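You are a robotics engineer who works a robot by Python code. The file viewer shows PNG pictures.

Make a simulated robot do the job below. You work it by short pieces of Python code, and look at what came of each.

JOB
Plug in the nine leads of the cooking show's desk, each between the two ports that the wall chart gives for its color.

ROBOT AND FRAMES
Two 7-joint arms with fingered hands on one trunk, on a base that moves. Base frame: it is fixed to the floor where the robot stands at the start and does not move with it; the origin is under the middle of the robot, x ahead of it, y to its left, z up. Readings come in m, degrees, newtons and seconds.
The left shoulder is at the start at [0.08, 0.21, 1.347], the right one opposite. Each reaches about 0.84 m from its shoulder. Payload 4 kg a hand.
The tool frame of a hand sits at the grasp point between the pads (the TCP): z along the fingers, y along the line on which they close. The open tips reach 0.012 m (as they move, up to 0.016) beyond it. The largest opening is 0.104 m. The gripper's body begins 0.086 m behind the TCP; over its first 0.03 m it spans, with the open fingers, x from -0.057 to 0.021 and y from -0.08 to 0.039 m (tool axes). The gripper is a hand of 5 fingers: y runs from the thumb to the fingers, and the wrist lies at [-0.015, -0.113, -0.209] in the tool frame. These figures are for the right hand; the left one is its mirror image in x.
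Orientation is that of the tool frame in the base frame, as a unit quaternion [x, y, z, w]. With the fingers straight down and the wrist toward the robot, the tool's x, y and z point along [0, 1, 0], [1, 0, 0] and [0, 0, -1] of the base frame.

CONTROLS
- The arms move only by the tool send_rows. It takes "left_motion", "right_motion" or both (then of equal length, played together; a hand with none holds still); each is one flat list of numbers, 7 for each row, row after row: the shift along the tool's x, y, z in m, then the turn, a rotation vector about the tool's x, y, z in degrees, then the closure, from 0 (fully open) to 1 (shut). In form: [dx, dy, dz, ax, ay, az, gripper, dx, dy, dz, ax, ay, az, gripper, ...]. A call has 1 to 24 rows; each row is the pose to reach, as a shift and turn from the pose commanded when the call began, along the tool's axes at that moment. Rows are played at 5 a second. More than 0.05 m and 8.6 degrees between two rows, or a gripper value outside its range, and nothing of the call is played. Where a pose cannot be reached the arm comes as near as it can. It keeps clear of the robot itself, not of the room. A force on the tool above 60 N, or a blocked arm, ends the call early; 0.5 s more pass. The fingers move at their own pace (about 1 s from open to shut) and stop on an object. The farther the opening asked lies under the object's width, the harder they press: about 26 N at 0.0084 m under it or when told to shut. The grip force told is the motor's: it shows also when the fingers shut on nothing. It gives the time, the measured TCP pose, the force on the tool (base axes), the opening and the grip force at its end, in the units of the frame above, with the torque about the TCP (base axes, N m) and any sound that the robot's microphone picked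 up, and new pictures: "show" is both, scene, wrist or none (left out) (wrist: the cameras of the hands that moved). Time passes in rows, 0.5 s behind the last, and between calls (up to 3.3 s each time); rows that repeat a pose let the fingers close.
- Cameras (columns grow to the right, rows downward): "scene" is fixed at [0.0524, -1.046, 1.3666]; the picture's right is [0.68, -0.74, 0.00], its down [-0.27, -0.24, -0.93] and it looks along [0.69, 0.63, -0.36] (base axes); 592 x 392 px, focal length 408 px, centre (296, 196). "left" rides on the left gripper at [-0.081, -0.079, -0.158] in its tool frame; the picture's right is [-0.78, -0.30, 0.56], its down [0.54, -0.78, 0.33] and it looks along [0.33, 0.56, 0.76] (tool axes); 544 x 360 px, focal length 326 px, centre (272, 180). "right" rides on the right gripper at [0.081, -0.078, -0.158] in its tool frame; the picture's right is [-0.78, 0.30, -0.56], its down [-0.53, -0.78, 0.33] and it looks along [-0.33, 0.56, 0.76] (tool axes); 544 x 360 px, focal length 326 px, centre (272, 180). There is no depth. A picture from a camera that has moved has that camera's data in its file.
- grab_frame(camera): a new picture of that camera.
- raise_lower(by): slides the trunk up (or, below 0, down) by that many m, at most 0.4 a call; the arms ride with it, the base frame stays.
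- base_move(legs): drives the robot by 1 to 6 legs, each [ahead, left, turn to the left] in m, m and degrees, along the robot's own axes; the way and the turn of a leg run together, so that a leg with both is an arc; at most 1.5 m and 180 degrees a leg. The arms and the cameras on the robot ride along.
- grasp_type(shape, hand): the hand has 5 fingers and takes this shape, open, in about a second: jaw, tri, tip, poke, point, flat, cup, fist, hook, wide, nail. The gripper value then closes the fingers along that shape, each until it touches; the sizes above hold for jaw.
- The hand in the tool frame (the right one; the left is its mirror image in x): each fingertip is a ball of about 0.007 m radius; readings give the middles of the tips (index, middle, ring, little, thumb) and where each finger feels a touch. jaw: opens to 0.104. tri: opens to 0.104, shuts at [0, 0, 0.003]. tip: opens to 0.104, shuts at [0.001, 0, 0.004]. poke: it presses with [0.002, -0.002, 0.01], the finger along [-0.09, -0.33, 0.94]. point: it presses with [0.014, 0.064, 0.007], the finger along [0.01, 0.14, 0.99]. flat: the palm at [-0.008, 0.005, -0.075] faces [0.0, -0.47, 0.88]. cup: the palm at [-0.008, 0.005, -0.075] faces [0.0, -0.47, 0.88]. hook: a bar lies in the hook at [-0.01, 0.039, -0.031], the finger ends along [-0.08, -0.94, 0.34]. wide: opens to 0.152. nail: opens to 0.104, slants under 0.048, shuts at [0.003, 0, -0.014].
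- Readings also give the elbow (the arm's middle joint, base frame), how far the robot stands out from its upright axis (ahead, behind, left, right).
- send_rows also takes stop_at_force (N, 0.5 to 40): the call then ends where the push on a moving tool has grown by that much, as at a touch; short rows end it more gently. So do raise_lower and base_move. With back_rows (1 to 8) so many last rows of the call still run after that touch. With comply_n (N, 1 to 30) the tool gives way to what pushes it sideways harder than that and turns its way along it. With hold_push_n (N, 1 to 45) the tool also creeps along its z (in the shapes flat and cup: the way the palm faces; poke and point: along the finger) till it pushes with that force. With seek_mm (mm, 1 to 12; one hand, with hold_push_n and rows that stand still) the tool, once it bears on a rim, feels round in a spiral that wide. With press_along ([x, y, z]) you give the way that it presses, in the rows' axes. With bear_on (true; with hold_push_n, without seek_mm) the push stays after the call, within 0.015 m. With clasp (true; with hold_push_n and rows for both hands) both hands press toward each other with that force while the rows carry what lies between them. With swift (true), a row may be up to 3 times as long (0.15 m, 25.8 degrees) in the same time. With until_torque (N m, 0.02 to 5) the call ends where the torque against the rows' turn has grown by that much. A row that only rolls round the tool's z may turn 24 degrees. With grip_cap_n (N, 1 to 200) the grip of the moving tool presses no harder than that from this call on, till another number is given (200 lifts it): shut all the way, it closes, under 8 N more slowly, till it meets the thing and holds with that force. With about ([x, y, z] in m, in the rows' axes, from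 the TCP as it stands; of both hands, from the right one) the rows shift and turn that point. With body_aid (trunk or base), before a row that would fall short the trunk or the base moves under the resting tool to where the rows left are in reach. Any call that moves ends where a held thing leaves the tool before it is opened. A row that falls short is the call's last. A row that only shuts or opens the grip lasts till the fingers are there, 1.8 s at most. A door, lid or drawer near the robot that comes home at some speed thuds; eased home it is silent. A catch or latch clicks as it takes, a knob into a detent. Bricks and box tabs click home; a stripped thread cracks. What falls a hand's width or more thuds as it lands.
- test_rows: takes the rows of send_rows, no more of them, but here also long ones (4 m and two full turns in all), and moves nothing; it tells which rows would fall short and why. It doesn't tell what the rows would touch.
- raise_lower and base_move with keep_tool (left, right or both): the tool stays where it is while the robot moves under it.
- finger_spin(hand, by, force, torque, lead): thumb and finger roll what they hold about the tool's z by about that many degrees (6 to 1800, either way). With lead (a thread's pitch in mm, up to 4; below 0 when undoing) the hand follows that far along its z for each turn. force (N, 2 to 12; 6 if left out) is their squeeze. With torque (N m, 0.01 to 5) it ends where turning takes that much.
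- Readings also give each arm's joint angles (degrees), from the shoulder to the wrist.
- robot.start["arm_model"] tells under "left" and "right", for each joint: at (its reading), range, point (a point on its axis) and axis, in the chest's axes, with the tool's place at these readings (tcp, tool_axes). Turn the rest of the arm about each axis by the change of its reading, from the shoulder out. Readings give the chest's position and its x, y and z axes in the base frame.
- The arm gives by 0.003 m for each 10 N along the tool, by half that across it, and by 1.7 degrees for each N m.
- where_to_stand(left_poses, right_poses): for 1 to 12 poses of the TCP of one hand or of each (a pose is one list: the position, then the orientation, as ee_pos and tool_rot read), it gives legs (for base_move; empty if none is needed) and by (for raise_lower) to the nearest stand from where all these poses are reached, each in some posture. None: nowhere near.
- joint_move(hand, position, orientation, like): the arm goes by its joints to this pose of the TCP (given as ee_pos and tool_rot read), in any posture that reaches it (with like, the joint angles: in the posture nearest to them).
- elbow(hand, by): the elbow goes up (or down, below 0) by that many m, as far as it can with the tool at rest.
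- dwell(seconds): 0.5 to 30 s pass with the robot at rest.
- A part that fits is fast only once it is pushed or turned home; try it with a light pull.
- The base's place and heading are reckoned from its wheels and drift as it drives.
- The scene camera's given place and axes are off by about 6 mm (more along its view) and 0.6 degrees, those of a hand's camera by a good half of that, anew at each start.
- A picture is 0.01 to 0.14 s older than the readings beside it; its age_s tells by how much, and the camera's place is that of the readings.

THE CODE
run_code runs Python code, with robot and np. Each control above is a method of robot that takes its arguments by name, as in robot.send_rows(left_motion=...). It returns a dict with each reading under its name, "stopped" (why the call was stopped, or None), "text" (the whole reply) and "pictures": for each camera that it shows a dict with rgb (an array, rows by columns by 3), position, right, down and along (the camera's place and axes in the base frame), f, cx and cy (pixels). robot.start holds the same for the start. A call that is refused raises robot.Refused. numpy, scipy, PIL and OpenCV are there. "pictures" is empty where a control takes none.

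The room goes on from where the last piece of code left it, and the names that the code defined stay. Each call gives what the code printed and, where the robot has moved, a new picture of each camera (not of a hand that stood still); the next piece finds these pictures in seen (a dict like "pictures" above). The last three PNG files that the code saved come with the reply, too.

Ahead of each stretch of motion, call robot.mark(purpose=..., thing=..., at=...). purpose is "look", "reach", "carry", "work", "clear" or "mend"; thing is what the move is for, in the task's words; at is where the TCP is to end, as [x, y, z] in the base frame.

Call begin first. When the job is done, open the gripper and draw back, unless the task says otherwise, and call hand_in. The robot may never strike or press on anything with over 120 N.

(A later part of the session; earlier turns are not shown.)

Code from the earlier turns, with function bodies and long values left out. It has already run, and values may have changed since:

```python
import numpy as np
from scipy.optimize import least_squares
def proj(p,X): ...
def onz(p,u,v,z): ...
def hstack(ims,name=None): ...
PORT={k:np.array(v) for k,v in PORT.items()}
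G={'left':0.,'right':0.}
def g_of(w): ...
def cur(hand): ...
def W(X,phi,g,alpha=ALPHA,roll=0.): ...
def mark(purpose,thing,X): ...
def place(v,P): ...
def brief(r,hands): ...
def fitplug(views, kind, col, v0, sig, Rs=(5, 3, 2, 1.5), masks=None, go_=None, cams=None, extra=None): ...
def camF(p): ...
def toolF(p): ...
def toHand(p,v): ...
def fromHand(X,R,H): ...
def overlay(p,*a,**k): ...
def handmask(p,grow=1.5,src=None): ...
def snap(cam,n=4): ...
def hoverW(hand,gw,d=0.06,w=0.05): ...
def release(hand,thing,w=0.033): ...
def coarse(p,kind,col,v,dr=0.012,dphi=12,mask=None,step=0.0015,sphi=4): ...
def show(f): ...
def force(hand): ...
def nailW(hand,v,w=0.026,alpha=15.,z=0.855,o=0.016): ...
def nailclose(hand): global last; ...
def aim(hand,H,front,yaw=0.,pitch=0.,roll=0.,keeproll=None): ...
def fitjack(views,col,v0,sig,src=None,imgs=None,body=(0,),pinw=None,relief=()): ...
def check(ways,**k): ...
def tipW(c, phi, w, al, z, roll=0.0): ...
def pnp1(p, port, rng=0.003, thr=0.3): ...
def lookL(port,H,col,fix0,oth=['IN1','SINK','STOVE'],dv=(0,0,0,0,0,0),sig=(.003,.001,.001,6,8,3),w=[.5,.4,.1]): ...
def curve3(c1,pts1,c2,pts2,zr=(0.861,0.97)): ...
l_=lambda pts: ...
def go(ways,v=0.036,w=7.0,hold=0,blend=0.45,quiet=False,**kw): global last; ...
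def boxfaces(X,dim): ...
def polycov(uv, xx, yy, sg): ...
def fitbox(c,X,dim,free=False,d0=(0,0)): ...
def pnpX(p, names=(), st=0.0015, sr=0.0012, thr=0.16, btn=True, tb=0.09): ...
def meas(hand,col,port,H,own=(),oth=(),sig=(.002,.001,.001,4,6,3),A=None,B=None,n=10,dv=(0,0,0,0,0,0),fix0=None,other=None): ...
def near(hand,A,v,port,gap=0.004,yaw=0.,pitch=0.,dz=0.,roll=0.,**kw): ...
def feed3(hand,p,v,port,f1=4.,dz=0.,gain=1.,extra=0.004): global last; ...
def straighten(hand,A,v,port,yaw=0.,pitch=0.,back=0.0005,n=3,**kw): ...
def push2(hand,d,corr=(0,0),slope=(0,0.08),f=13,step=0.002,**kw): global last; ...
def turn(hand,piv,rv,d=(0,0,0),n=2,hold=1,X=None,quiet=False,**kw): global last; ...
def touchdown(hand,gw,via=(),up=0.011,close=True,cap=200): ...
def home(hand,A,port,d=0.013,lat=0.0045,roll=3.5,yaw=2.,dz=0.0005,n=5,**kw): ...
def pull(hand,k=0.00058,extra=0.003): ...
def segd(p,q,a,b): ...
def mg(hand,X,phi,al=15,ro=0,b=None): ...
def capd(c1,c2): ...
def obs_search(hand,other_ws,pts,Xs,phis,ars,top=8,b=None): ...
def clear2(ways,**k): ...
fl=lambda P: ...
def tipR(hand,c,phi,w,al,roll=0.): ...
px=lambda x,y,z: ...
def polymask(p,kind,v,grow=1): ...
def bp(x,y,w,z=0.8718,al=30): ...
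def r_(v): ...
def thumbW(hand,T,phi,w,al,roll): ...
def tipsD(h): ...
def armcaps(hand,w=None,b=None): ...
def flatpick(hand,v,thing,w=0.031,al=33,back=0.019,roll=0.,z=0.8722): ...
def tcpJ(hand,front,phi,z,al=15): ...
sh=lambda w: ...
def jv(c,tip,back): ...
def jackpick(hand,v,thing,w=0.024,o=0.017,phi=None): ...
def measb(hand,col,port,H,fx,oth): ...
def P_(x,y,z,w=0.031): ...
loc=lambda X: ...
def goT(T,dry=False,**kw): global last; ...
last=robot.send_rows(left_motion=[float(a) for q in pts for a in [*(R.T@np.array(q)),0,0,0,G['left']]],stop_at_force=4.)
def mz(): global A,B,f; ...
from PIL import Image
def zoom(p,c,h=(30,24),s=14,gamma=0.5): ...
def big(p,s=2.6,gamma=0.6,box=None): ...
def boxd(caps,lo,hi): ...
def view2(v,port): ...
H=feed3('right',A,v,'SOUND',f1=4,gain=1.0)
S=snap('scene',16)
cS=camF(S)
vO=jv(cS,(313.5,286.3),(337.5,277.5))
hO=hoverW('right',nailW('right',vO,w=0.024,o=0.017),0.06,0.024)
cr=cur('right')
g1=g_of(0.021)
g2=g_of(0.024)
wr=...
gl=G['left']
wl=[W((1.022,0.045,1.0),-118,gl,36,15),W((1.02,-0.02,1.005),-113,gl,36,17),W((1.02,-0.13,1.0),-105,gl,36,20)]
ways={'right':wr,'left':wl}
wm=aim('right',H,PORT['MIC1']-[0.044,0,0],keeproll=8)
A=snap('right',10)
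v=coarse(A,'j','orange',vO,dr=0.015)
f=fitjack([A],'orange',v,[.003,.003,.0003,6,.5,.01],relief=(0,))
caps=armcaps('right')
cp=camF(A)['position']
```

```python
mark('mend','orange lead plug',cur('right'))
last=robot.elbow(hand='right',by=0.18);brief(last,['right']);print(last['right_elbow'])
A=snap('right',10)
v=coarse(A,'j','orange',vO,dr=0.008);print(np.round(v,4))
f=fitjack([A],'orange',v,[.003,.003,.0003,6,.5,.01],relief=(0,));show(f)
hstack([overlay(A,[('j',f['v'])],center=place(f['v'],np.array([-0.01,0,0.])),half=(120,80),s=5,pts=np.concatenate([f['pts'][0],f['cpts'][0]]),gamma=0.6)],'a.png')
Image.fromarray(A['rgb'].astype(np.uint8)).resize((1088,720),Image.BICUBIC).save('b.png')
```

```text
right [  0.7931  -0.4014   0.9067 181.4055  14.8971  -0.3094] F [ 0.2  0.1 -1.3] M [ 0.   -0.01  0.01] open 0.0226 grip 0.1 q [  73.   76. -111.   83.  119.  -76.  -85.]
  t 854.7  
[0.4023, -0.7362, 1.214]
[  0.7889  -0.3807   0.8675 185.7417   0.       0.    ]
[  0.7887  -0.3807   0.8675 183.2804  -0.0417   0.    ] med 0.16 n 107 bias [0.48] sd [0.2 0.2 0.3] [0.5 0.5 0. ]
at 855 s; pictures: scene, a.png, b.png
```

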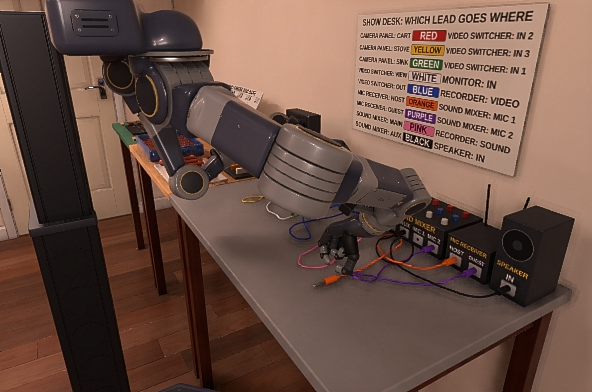

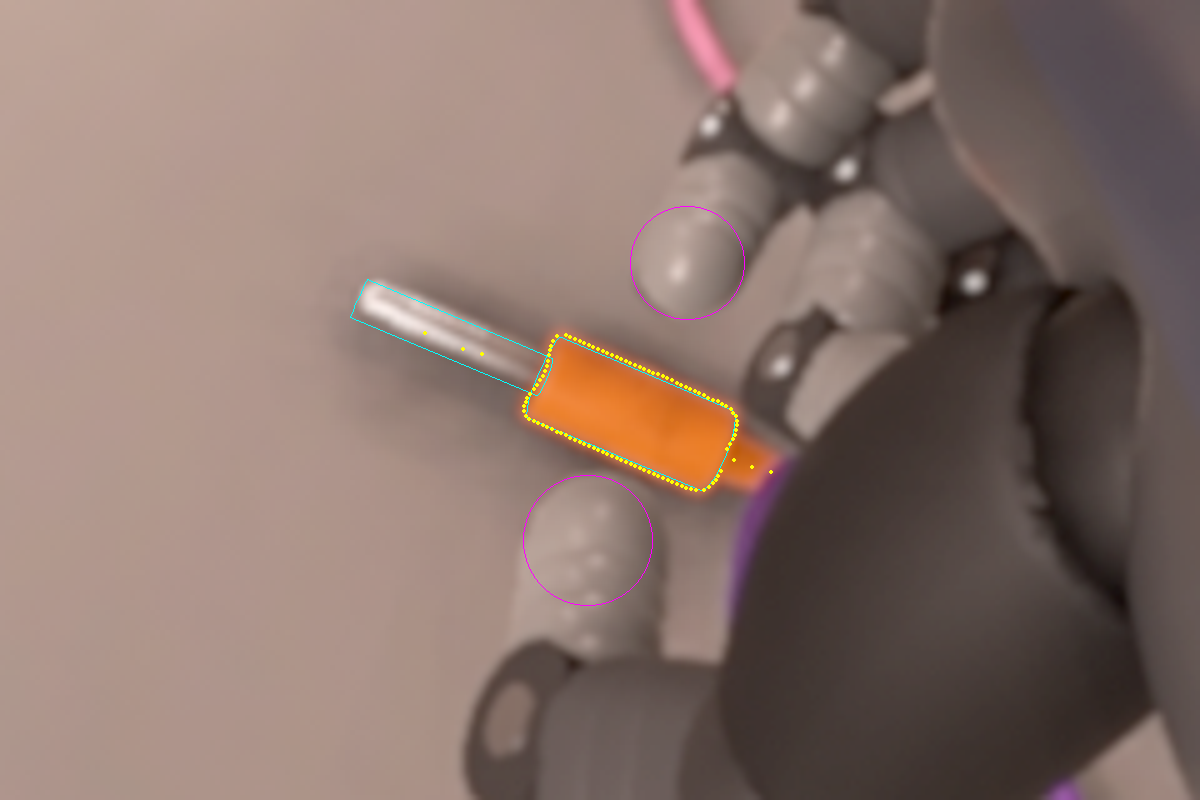

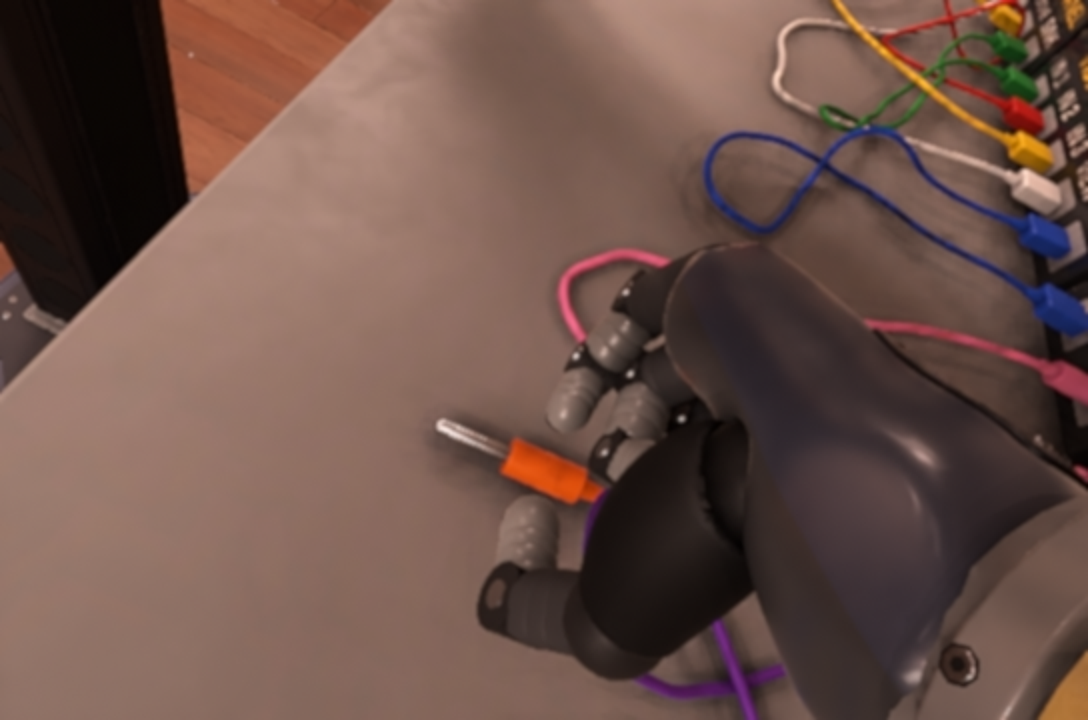

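```python
vO=f['v'].copy();S=snap('scene',10);cS=camF(S);cA=camF(A)
for px in [(302,247),(296,258),(294,270)]:
    print(px,[np.round(onz(cA,*px,zz),4).tolist() for zz in (0.88,0.89,0.90)])
print([np.round(onz(cS,340,270,zz),4).tolist() for zz in (0.88,0.89,0.90)])
big(S,s=10,gamma=0.7,box=(300,240,400,300)).save('a.png')
print(np.round(nailW('right',vO,w=0.024,o=0.0165),4))
```

```text
(302, 247) [[0.824, -0.3837, 0.88], [0.8208, -0.3887, 0.89], [0.8175, -0.3937, 0.9]]
(296, 258) [[0.8221, -0.3935, 0.88], [0.819, -0.398, 0.89], [0.8158, -0.4026, 0.9]]
(294, 270) [[0.8232, -0.4022, 0.88], [0.82, -0.4063, 0.89], [0.8169, -0.4105, 0.9]]
[[0.8335, -0.3749, 0.88], [0.8236, -0.3878, 0.89], [0.8137, -0.4007, 0.9]]
[  0.8034  -0.3794   0.855  183.2804  15.       0.       0.7692]
at 855 s; pictures: a.png
```

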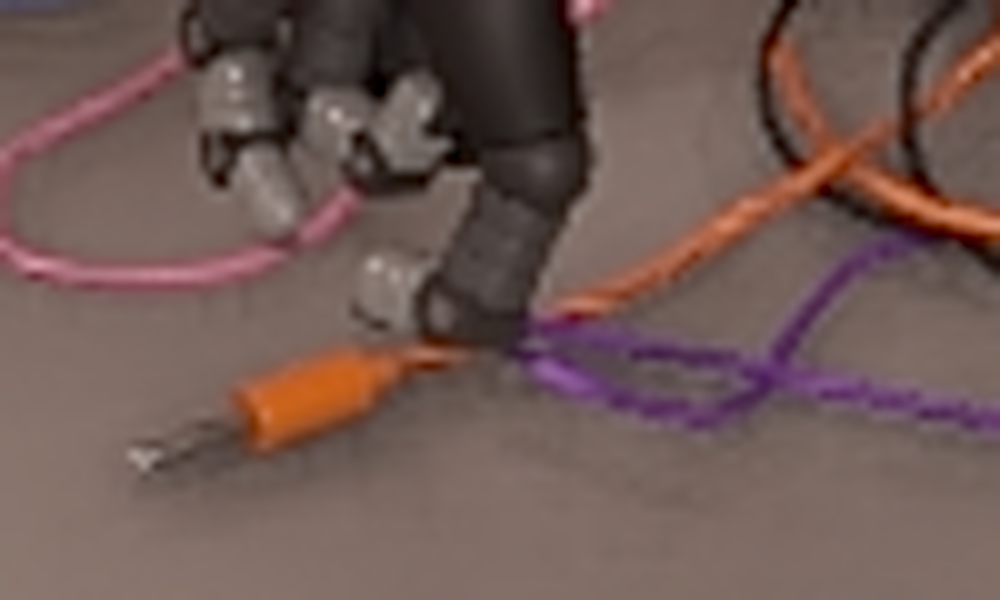

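```python
gw=nailW('right',vO,w=0.024,o=0.017);mark('reach','orange lead plug',gw)
ways={'right':[gw+[-0.008,0,0.03,0,0,0,0],gw+[-0.002,0,0.011,0,0,0,0]]}
if check(ways):
    go(ways,v=0.025,quiet=True)
    go({'right':[gw+[0,0,0.004,0,0,0,0],gw+[0,0,-0.006,0,0,0,0]]},v=0.003,stop_at_force=2.5);tipsD('right')
print(np.round(cur('right'),4),np.round(gw,4))
A=snap('right',10)
f=fitjack([A],'orange',vO,[.003,.003,.001,6,3,.01],relief=(0,));show(f)
hstack([overlay(A,[('j',f['v'])],center=place(f['v'],np.array([0,0,0.])),half=(90,60),s=6,pts=np.concatenate([f['pts'][0],f['cpts'][0]]),gamma=0.6)],'a.png')
```

```text
4 rows: ['every row is in reach']
right [  0.8044  -0.3789   0.8538 183.1961  14.7065   0.015 ] F [ 0.  -0.5  0.7] M [-0.03 -0.03  0.  ] open 0.0231 grip 0.0 q [  66.   70. -113.   76.  115.  -73.  -87.]
  t 857.9 stopped in row 8 (right hand): the force on the tool changed by as much as was asked; the commanded pose now lies on the row's line, as far along as the tool got {'right_touch': [None, None, None, None, [-0.0016, -0.0221, -0.0069]]}
  tip 0 [ 0.8053 -0.3593  0.8665] touch None None
  tip 4 [ 0.8064 -0.3984  0.8685] touch [ 0.8089 -0.4008  0.8601] [ 2.5 -2.4 -8.5]
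[  0.8044  -0.3789   0.8538 183.1961  14.7065   0.015    0.7692] [  0.8039  -0.3794   0.855  183.2804  15.       0.       0.7692]
[  0.7902  -0.3786   0.8668 180.8487  -2.9184   0.    ] med 0.12 n 113 bias [0.81] sd [0.3 0.5 1. ] [0.9 1.9 0. ]
at 858 s; pictures: scene, right, a.png
```

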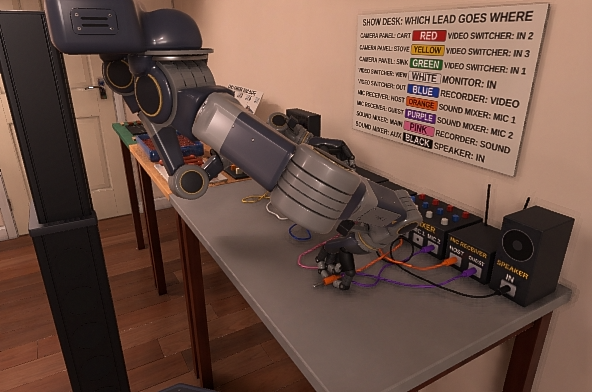

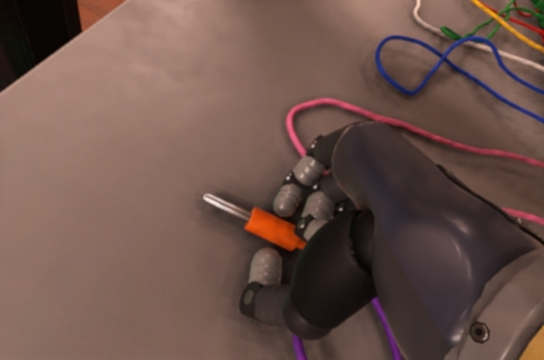

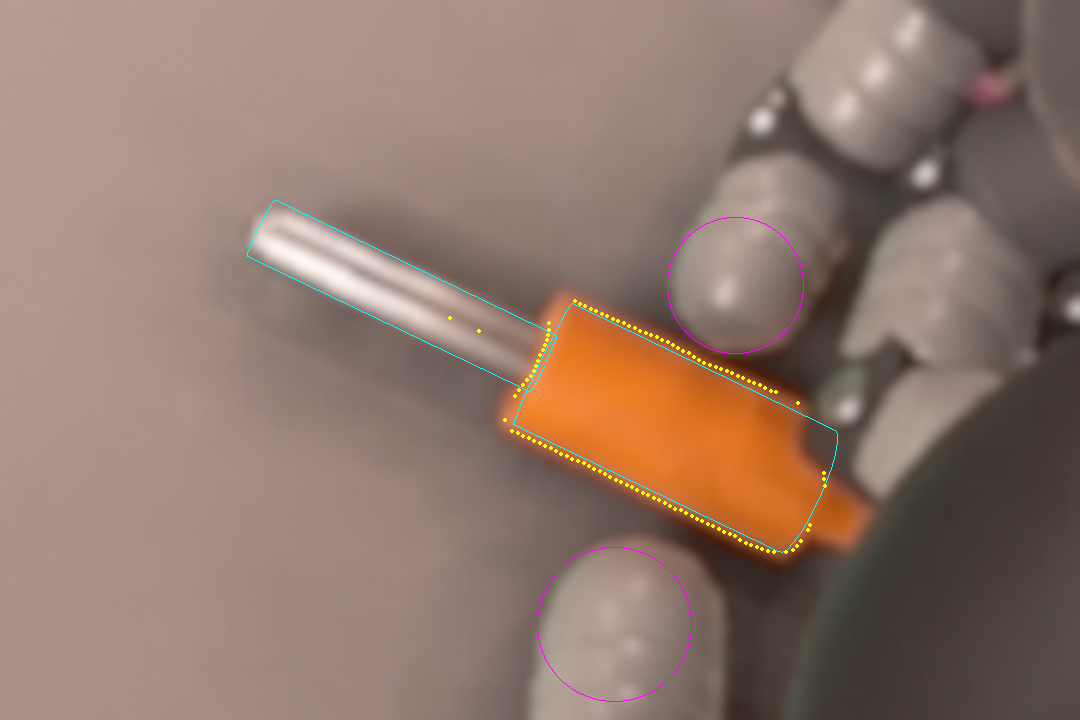

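```python
nailclose('right')
A=snap('right',10)
f=fitjack([A],'orange',f['v']*[1,1,1,1,0,1],[.003,.003,.001,6,3,.01],relief=(0,));show(f)
hstack([overlay(A,[('j',f['v'])],center=place(f['v'],np.array([0,0,0.])),half=(90,60),s=6,pts=np.concatenate([f['pts'][0],f['cpts'][0]]),gamma=0.6)],'a.png')
vv=f['v'].copy();vv[4]=0;vv[2]=0.8675
H=toHand(A,vv);print(np.round(H[0],4))
wo=aim('right',H,PORT['MIC1']-[0.044,0,0],keeproll=8);print(np.round(wo,4))
c0=cur('right')
ways={'right':[c0+[-0.002,0.008,0.025,0,0,0,0],W((0.815,-0.345,0.94),165,1,15,0),W((0.87,-0.32,1.0),110,1,15,0),W((0.95,-0.33,1.02),50,1,15,3),W((1.015,wo[1],0.97),wo[3]+6,1,wo[4],wo[5]),wo+[-0.002,0,0.03,0,0,0,0],wo]}
ok=check(ways,w=8);clear2(ways,w=8)
```

```text
right [  0.8044  -0.3789   0.8537 183.1961  14.7065   0.015 ] F [ 1.1 -1.2  2.1] M [-0.01 -0.04  0.  ] open 0.0072 grip 6.2 q [  67.   69. -113.   76.  115.  -73.  -87.]
  t 860.4  {'left_mean force': [-0.24, -0.05, 0.06], 'right_mean force': [-0.39, -0.81, 3.26], 'right_touch': [[0.0035, 0.0055, -0.0123], None, None, None, [0.0029, -0.0077, -0.0142]]}
  tips [0.0029, 0.0097, -0.0133] [0.0031, -0.0138, -0.0149]
[  0.7907  -0.3791   0.867  179.3667   0.6222   0.    ] med 0.23 n 34 bias [0.28] sd [0.3 0.5 1. ] [1.3 2.4 0. ]
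[ 0.0162  0.0017 -0.0098]
[ 1.0278 -0.3592  0.8709  3.8812 15.3364  8.      1.    ]
27 rows: ['every row is in reach']
arm-arm clearance cm [23, 22, 21, 20, 20, 19, 19, 18, 18, 17, 16, 16, 15, 15, 15, 14, 14, 14, 14, 14, 14, 13, 12, 12, 10, 8, 8]
at 860 s; pictures: scene, right, a.png
```

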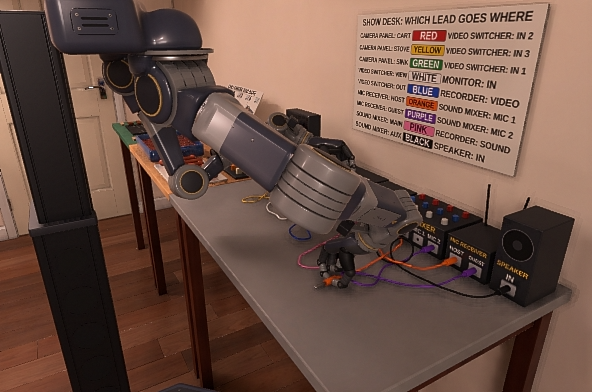

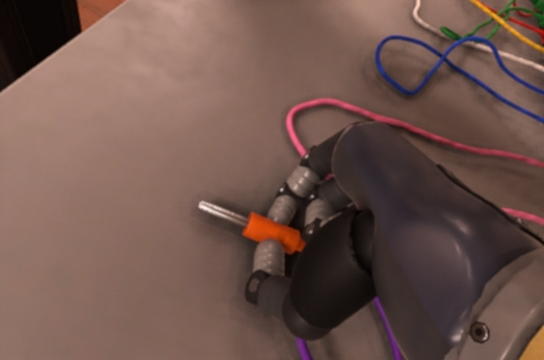

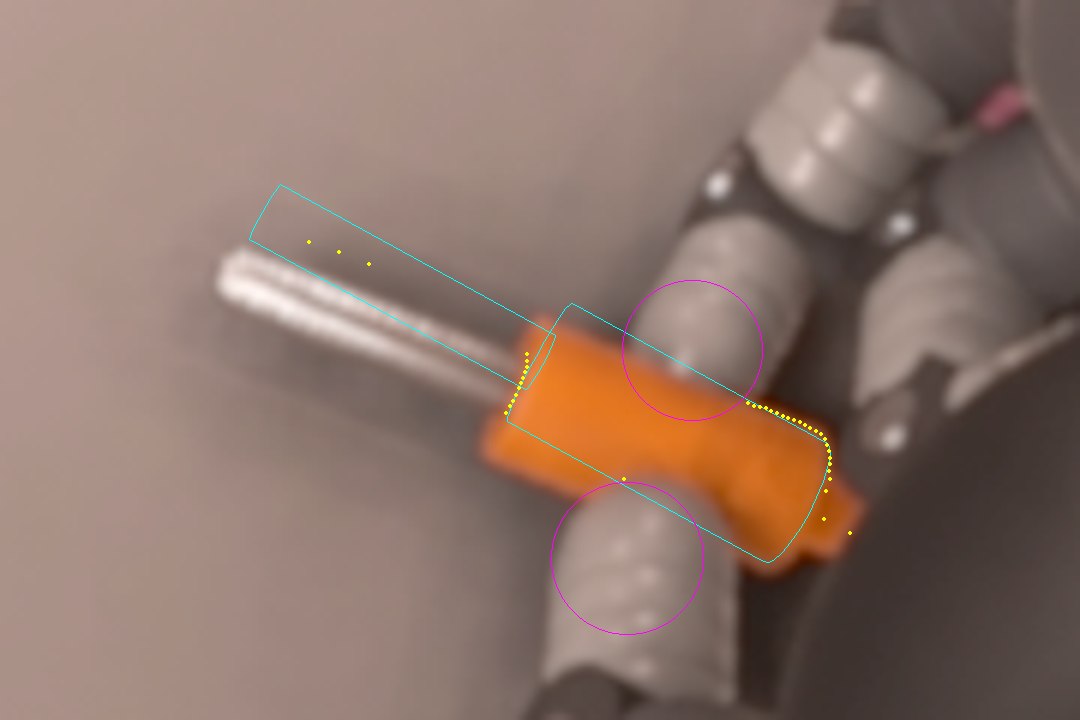

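```python
v=coarse(A,'j','orange',vO,dr=0.006,step=0.001,dphi=8,sphi=2)
f=fitjack([A],'orange',v,[.003,.003,.0005,6,1,.01],relief=(0,));show(f)
hstack([overlay(A,[('j',f['v'])],center=place(f['v'],np.array([0,0,0.])),half=(90,60),s=6,pts=np.concatenate([f['pts'][0],f['cpts'][0]]),gamma=0.6)],'a.png')
vv=f['v'].copy();vv[4]=0;vv[2]=0.8675
H=toHand(A,vv);print(np.round(H[0],4))
wo=aim('right',H,PORT['MIC1']-[0.043,0,-0.001],keeproll=8);print(np.round(wo,4))
ways={'right':[c0+[-0.002,0.008,0.025,0,0,0,0],W((0.815,-0.345,0.94),165,1,15,0),W((0.87,-0.32,1.0),110,1,15,0),W((0.95,-0.33,1.02),50,1,15,3),W((1.015,wo[1],0.97),wo[3]+6,1,wo[4],wo[5]),wo+[-0.002,0,0.03,0,0,0,0],wo]}
ok=check(ways,w=8);clear2(ways,w=8)
```

```text
[  0.7909  -0.3836   0.8675 189.5134  -0.0368   0.    ] med 0.25 n 52 bias [0.19] sd [0.2 0.3 0.5] [0.5 1.  0. ]
[ 0.0162 -0.0029 -0.0098]
[ 1.0286 -0.3614  0.8715 -6.3655 13.9072  8.      1.    ]
28 rows: ['every row is in reach']
arm-arm clearance cm [23, 22, 21, 20, 20, 19, 19, 18, 18, 17, 16, 16, 15, 15, 15, 14, 14, 14, 14, 14, 14, 13, 11, 11, 10, 9, 7, 7]
at 860 s; pictures: scene, a.png
```

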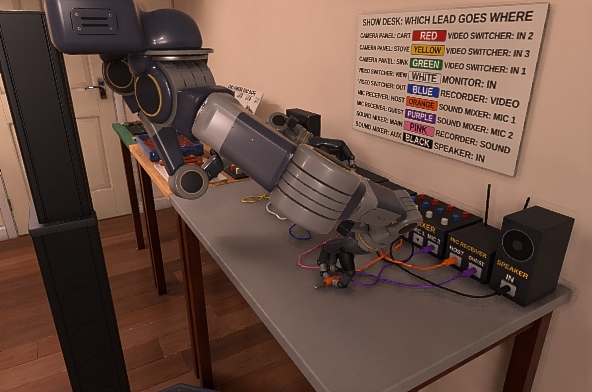

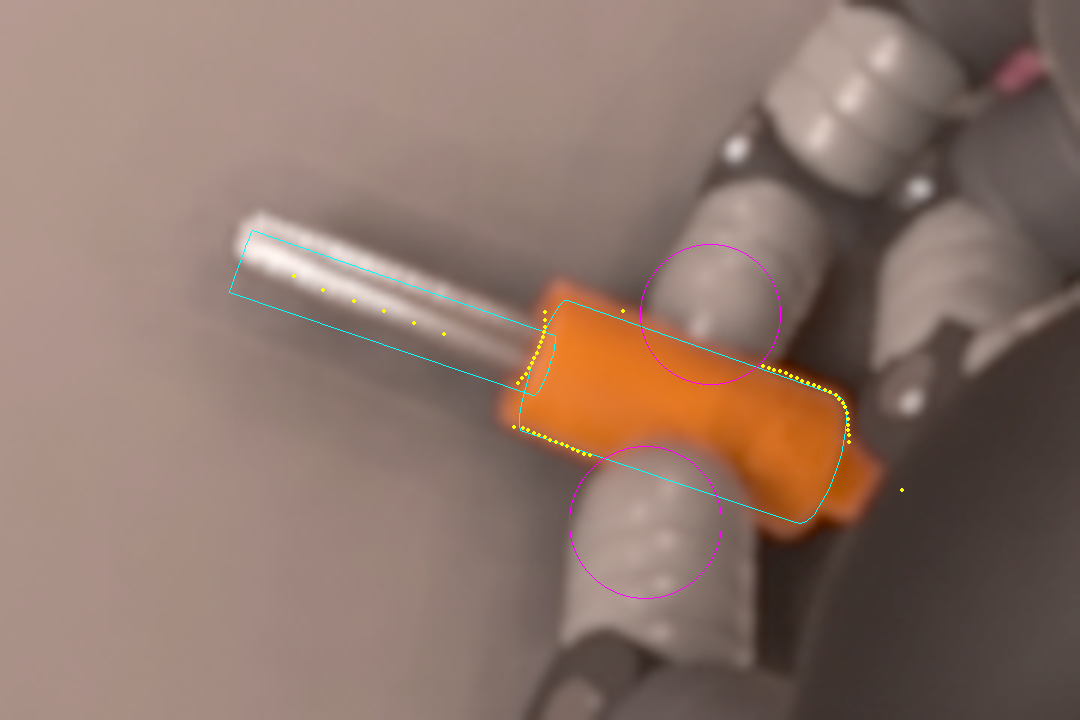

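```python
v=f['v'].copy();v[3]=185.3;v[1]=-0.3824;v[0]=0.7904
g=fitplug([A],'j','orange',v,(.003,.003,.0005,6,1,.01),Rs=(4,2.5,1.5),masks=[handmask(A,1.5,A)]);show(g)
hstack([overlay(A,[('j',g['v'])],center=place(g['v'],np.array([0,0,0.])),half=(90,60),s=6,pts=g['pts'][0],gamma=0.6)],'a.png')
```

```text
[  0.7908  -0.383    0.8674 187.3292  -0.1948   0.    ] med 0.2 n 62 bias [0.63] sd [0.2 0.3 0.5] [0.8 1.  0. ]
at 860 s; pictures: a.png
```

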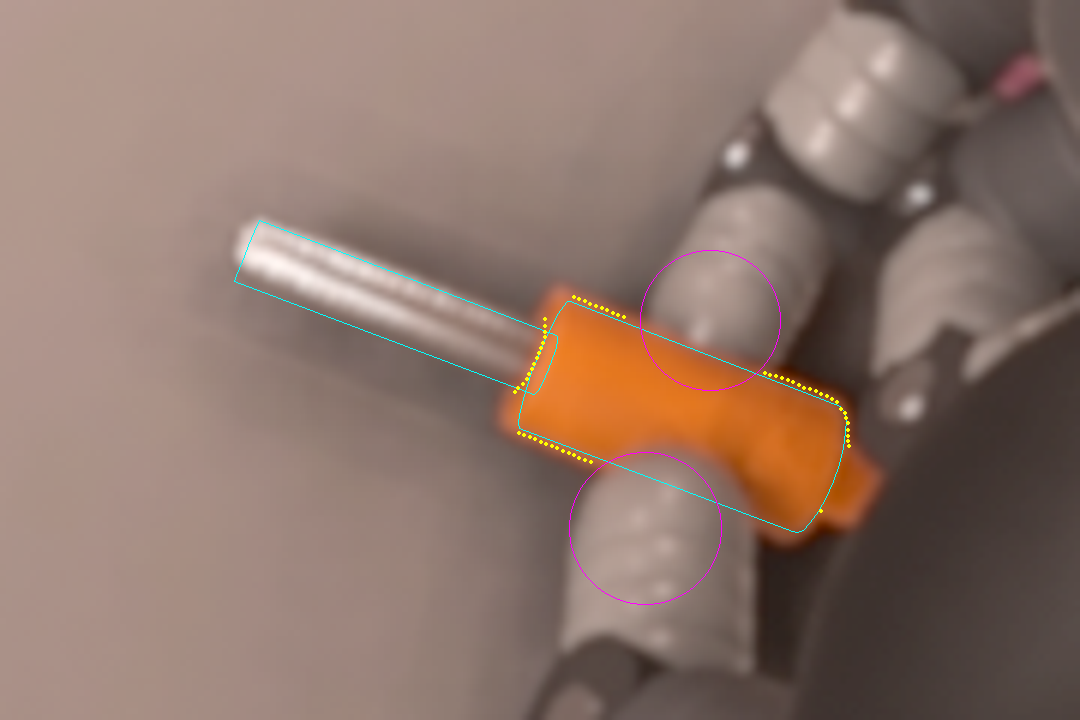

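```python
vv=g['v'].copy();vv[4]=0;vv[2]=0.8675;vv[3]=186.3
H=toHand(A,vv)
wo=aim('right',H,PORT['MIC1']-[0.042,0,-0.001],keeproll=8);print(np.round(wo,4))
ways={'right':[c0+[-0.002,0.008,0.025,0,0,0,0],W((0.815,-0.345,0.94),165,1,15,0),W((0.87,-0.32,1.0),110,1,15,0),W((0.95,-0.33,1.02),50,1,15,3),W((1.015,wo[1],0.97),wo[3]+6,1,wo[4],wo[5]),wo+[-0.002,0,0.03,0,0,0,0],wo]}
if check(ways,w=8):
    mark('carry','orange lead to MIC 1',wo)
    go(ways,w=8,hold=2,grip_cap_n=200)
A=snap('right',10);B=snap('left',10);pnpX(B,['MIC1'],thr=0.3,btn=False);pnpX(A,['MIC1'],thr=0.3,btn=False)
v=fromHand(*toolF(A),H);print(np.round(v,4))
g=fitplug([A,B],'j','orange',v,(.003,.002,.002,5,5,.01),Rs=(4,2.5,1.5),masks=[handmask(A,1.5,A),handmask(B,0.3,A)]);show(g);print(np.round((place(g['v'],np.array([.03,0,0]))-PORT['MIC1'])*1e3,1))
view2(g['v'],'MIC1')
```

```text
[ 1.0297 -0.3615  0.8715 -3.1203 14.3616  8.      1.    ]
28 rows: ['every row is in reach']
right [ 1.0314 -0.361   0.8718 -2.9087 14.5501  7.5889] F [0.4 0.3 1.1] M [-0.03 -0.01 -0.02] open 0.0057 grip 26.1 q [  29.   69. -102.   66.   45.  -85.  146.]
  t 867.0  {'left_mean force': [-0.12, 0.04, 0.13], 'right_mean force': [-0.05, 0.53, 0.54], 'right_touch': [[0.0042, 0.0051, -0.0129], None, None, None, [0.003, -0.0079, -0.014]]}
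pnpX left ['MIC1'] fix [-0.6  0.1 -0.5] [ 0.01  0.01 -0.  ] res [0.02]
pnpX right [] fix [0. 0. 0.] [0. 0. 0.] res []
[ 1.0457 -0.3608  0.8858  0.2859  0.1211  7.5581]
[ 1.0456 -0.3615  0.8828 -1.1583 -6.6127  7.5581] med 0.22 n 89 bias [0.51 0.21] sd [0.2 0.2 0.5] [1.1 2.  0. ]
[-9.7 -0.2 -4.8]
at 867 s; pictures: scene, right, a.png, b.png
```

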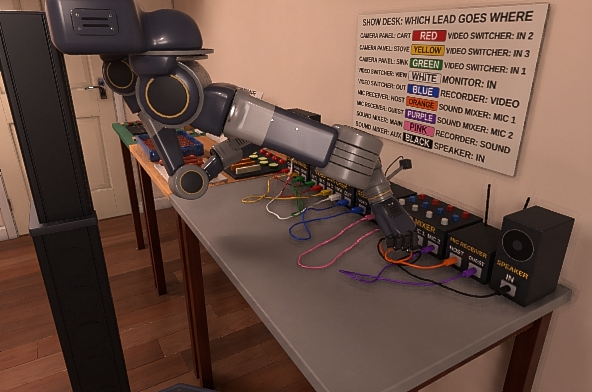

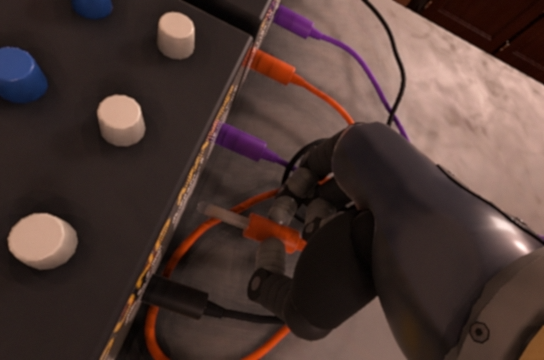

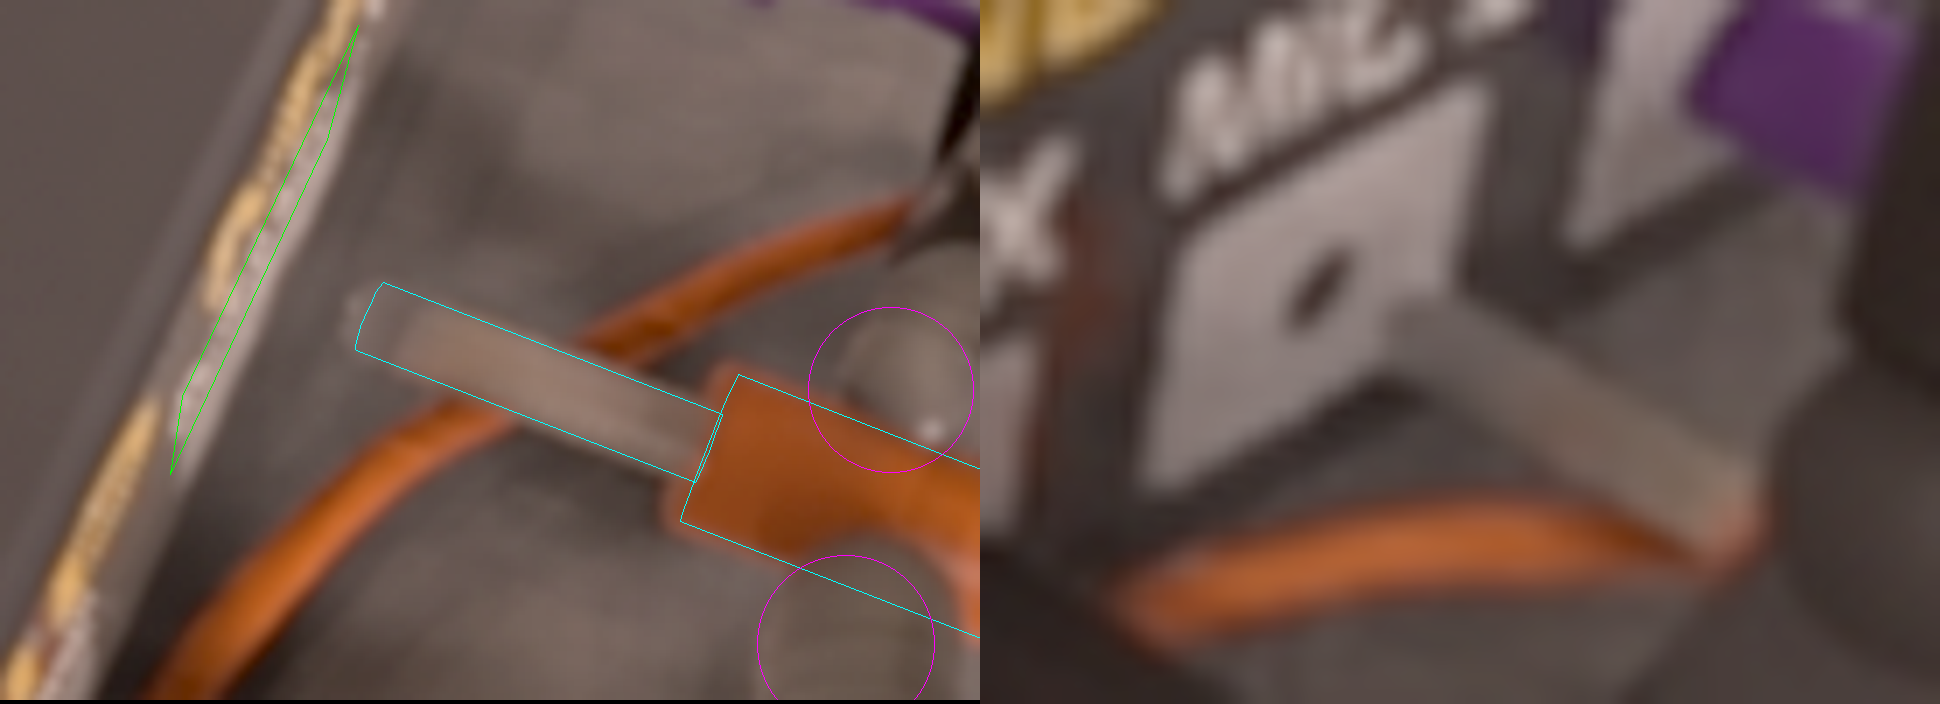

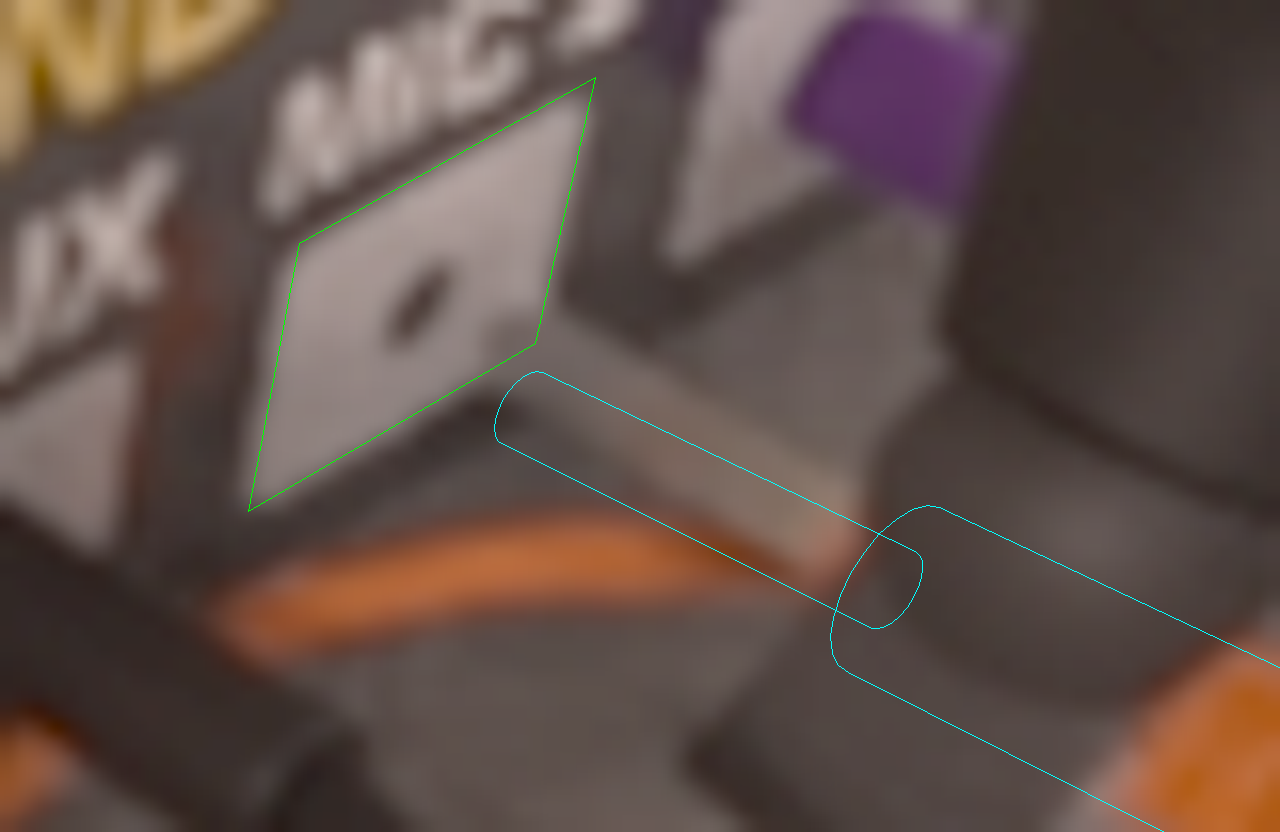

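```python
A0=dict(A);A0['fix']=(np.zeros(3),np.eye(3));gs={}
for col,port in (('purple','MIC2'),('black','AUX'),('orange','HOST')):
    q=fitplug([A0],'j',col,np.array([PORT[port][0]-0.002,PORT[port][1],PORT[port][2],0,0,0]),(.003,.003,.0001,3,.1,.01),masks=[handmask(A0)]);gs[port]=q;print(port,np.round((q['v'][:3]-PORT[port])*1e3,1),np.round(q['v'][3],1))
overlay(A0,[('j',q['v']) for q in gs.values()],center=PORT['MIC1']-[0.015,0.02,0],half=(120,140),s=4,pts=np.concatenate([q['pts'][0] for q in gs.values()]),ports=['MIC1','AUX','MIC2'],gamma=0.55).save('c.png')
ends=lambda c,v:[proj(c,place(v,np.array([x,0,0]))) for x in (0.03,0.0)]
eA=ends(camF(A0),g['v']);eB=ends(camF(B),g['v'])
pA=[eA[0]+(np.array([352,316])-[369,316])/7,eA[1]+(np.array([692,449])-[709,448])/7]
pB=[eB[0]+(np.array([507,343])-[517,405])/16,eB[1]+(np.array([830,516])-[888,590])/16]
print(pA,pB)
```

```text
MIC2 [-2.7  1.2 -0. ] -0.0
AUX [-1.8  1.9  0. ] 0.8
HOST [-2.3  0.8  0. ] -0.1
[array([198.4479, 206.1742]), array([246.892 , 225.1588])] [array([424.0551, 199.6632]), array([444.24  , 210.2507])]
at 867 s; pictures: c.png
```

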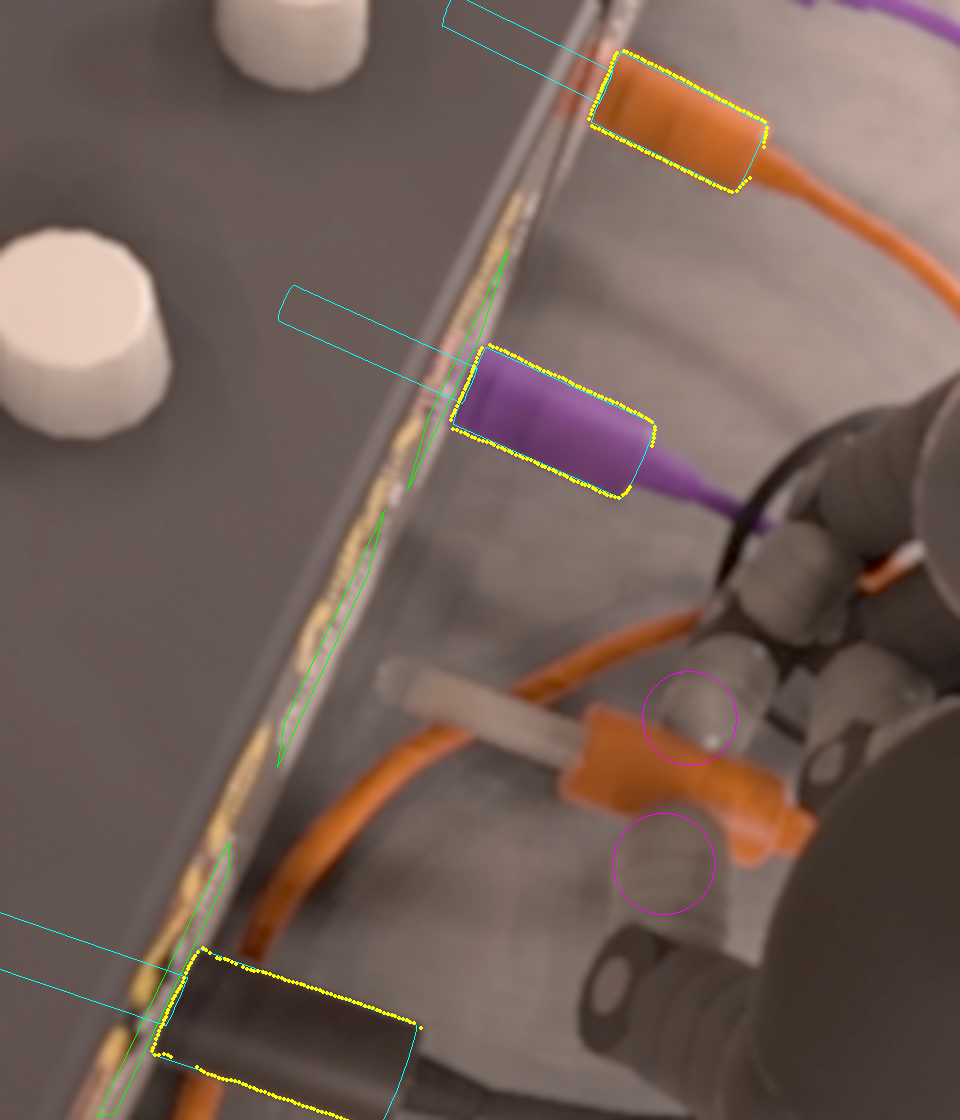

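```python
A['fix']=fxR=(np.array([0.0012,-0.0019,-0.0010]),np.eye(3));cA=camF(A);cB=camF(B)
def pinfit(v0,pA,pB):
    def res(x):
        v=np.array([*x,v0[5]]);r=[]
        for c,P,along in ((cA,pA,(0.6,1.0)),(cB,pB,(0.4,0.))):
            a,b=ends(c,v);d=(b-a)/np.linalg.norm(b-a);nr=np.array([-d[1],d[0]])
            for p,e,w in zip(P,(a,b),along): r+=[(p-e)@nr/0.4,(p-e)@d*w/2]
        return np.array(r+list((x-v0[:5])/[.003,.002,.002,5,5]))
    s=least_squares(res,v0[:5],x_scale=[.001,.001,.001,1,1]);v=np.array([*s.x,v0[5]]);print(np.round(v,4),np.round(s.fun,1),np.round((place(v,np.array([.03,0,0]))-PORT['MIC1'])*1e3,1));return v
v=pinfit(fromHand(*toolF(A),H),pA,pB)
view2(v,'MIC1')
toA=lambda x,y:eA[0]+(np.array([x,y])-[369,316])/7
toB=lambda x,y:eB[0]+(np.array([x,y])-[517,405])/16
cv=np.array([toB(*p) for p in [(230,625),(400,570),(560,548),(700,552),(800,578)]]);cv=np.stack([np.interp(np.linspace(0,4,200),range(5),cv[:,k]) for k in (0,1)],1)
for p in [(200,660),(300,520),(420,430),(600,345),(750,265),(900,215)]:
    zs=np.arange(0.86,0.89,0.0003);X=np.array([onz(cA,*toA(*p),zz) for zz in zs]);d=np.linalg.norm(proj(cB,X)[:,None]-cv[None],axis=2).min(1);i=d.argmin();print(np.round(X[i],4),round(d[i],1))
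```

```text
[ 1.0482 -0.3616  0.8858  0.2544 -1.9773  7.5581] [-0.   0.3  0.2 -0.4  0.2  0.2 -0.5 -0.   0.4  0.6  0.5 -0.  -0.4] [-6.8  0.4  0.6]
[ 1.0779 -0.3348  0.8708] 0.7
[ 1.0751 -0.3482  0.8699] 0.1
[ 1.0689 -0.3586  0.8714] 0.1
[ 1.0572 -0.3723  0.8696] 0.0
[ 1.0479 -0.3823  0.8759] 14.4
[ 1.0388 -0.3872  0.8876] 28.2
at 867 s; pictures: a.png, b.png
```

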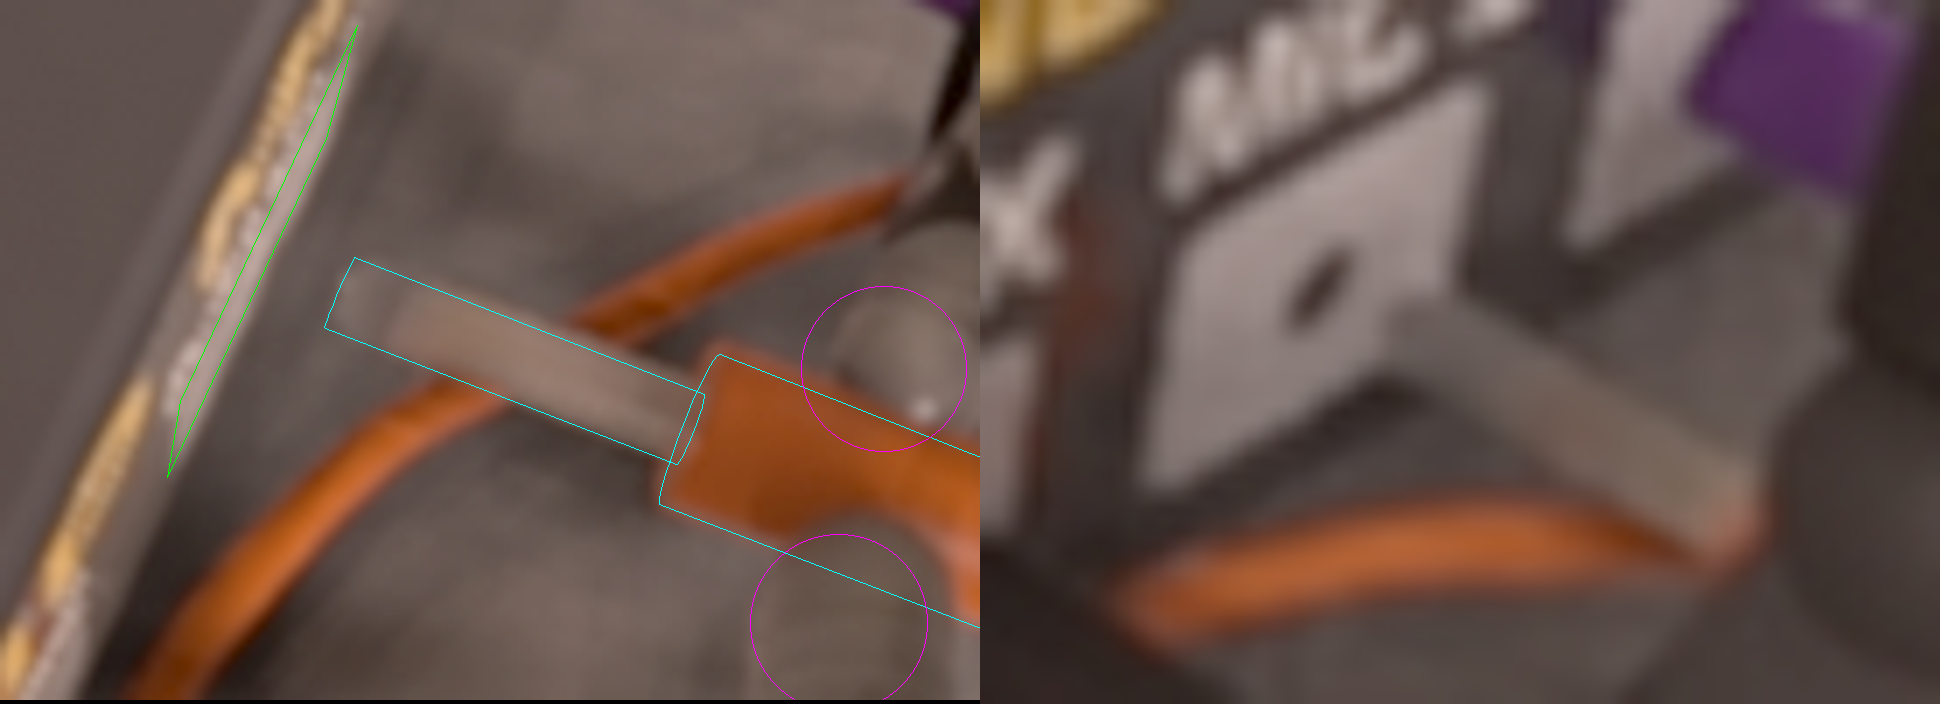

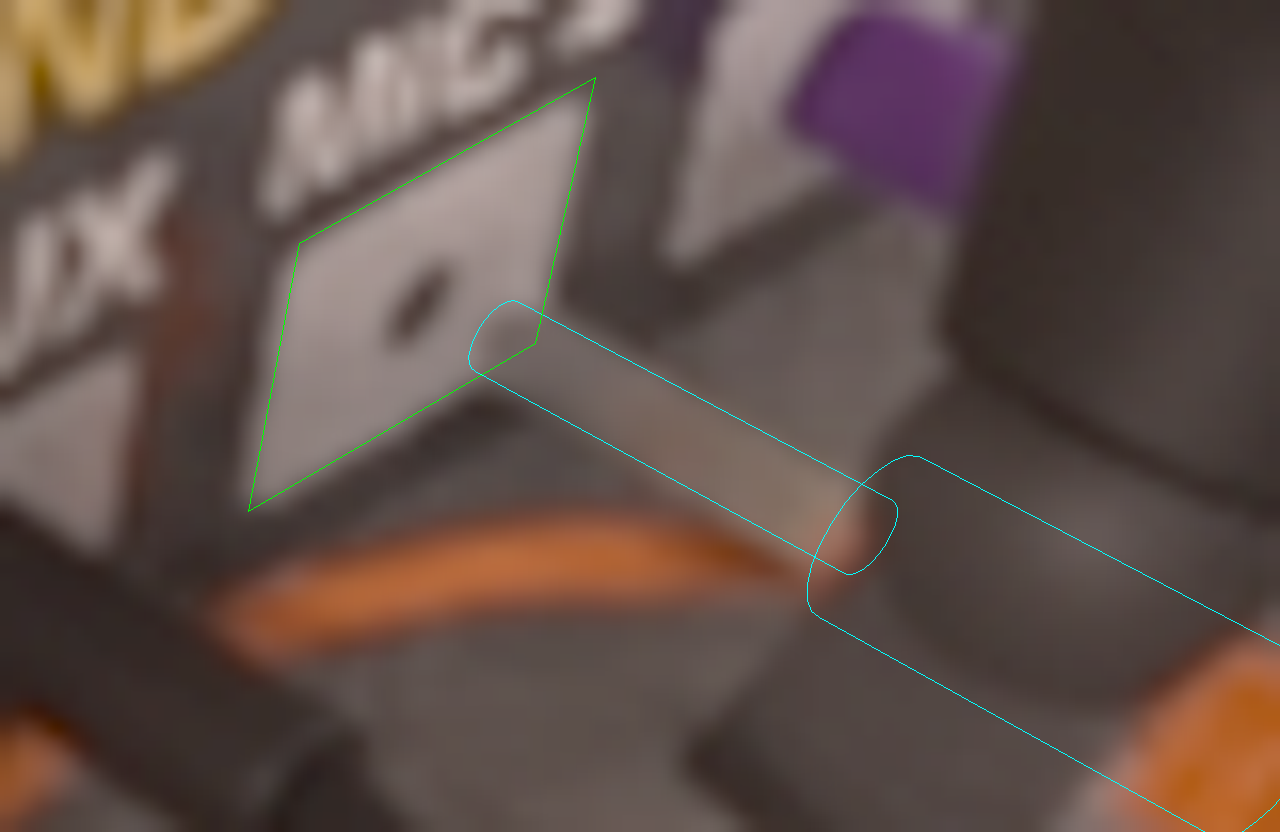

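```python
mark('work','orange lead into MIC 1',cur('right')+[0.036,0,0,0,0,0,0])
H=feed3('right',A,v,'MIC1',f1=4,gain=0.6)
print(last['stopped'],last.get('heard'))
A=snap('right',10);B=snap('left',10);pnpX(B,['MIC1'],thr=0.3,btn=False);A['fix']=fxR
v=fromHand(*toolF(A),H);print(np.round(v,4),np.round((place(v,np.array([.03,0,0]))-PORT['MIC1'])*1e3,1))
view2(v,'MIC1')
```

```text
right [ 1.0381 -0.3609  0.8719 -2.9087 14.5501  7.5889] F [-0.8  1.   0.6] M [-0.01 -0.01 -0.03] open 0.0056 grip 26.0 q [  28.   69. -101.   64.   45.  -85.  145.]
  t 868.7 stopped in row 6 (right hand): the force on the tool changed by as much as was asked; the commanded pose now lies on the row's line, as far along as the tool got {'right_touch': [[0.0032, 0.0046, -0.0132], None, None, None, [0.0023, -0.0075, -0.0139]]}
stopped in row 6 (right hand): the force on the tool changed by as much as was asked; the commanded pose now lies on the row's line, as far along as the tool got None
pnpX left ['MIC1'] fix [-0.5  0.4 -1. ] [ 0.01  0.01 -0.  ] res [0.02]
[ 1.0554 -0.3617  0.8862  0.2314 -2.0247  7.612 ] [0.4 0.3 0.9]
at 869 s; pictures: scene, right, a.png, b.png
```

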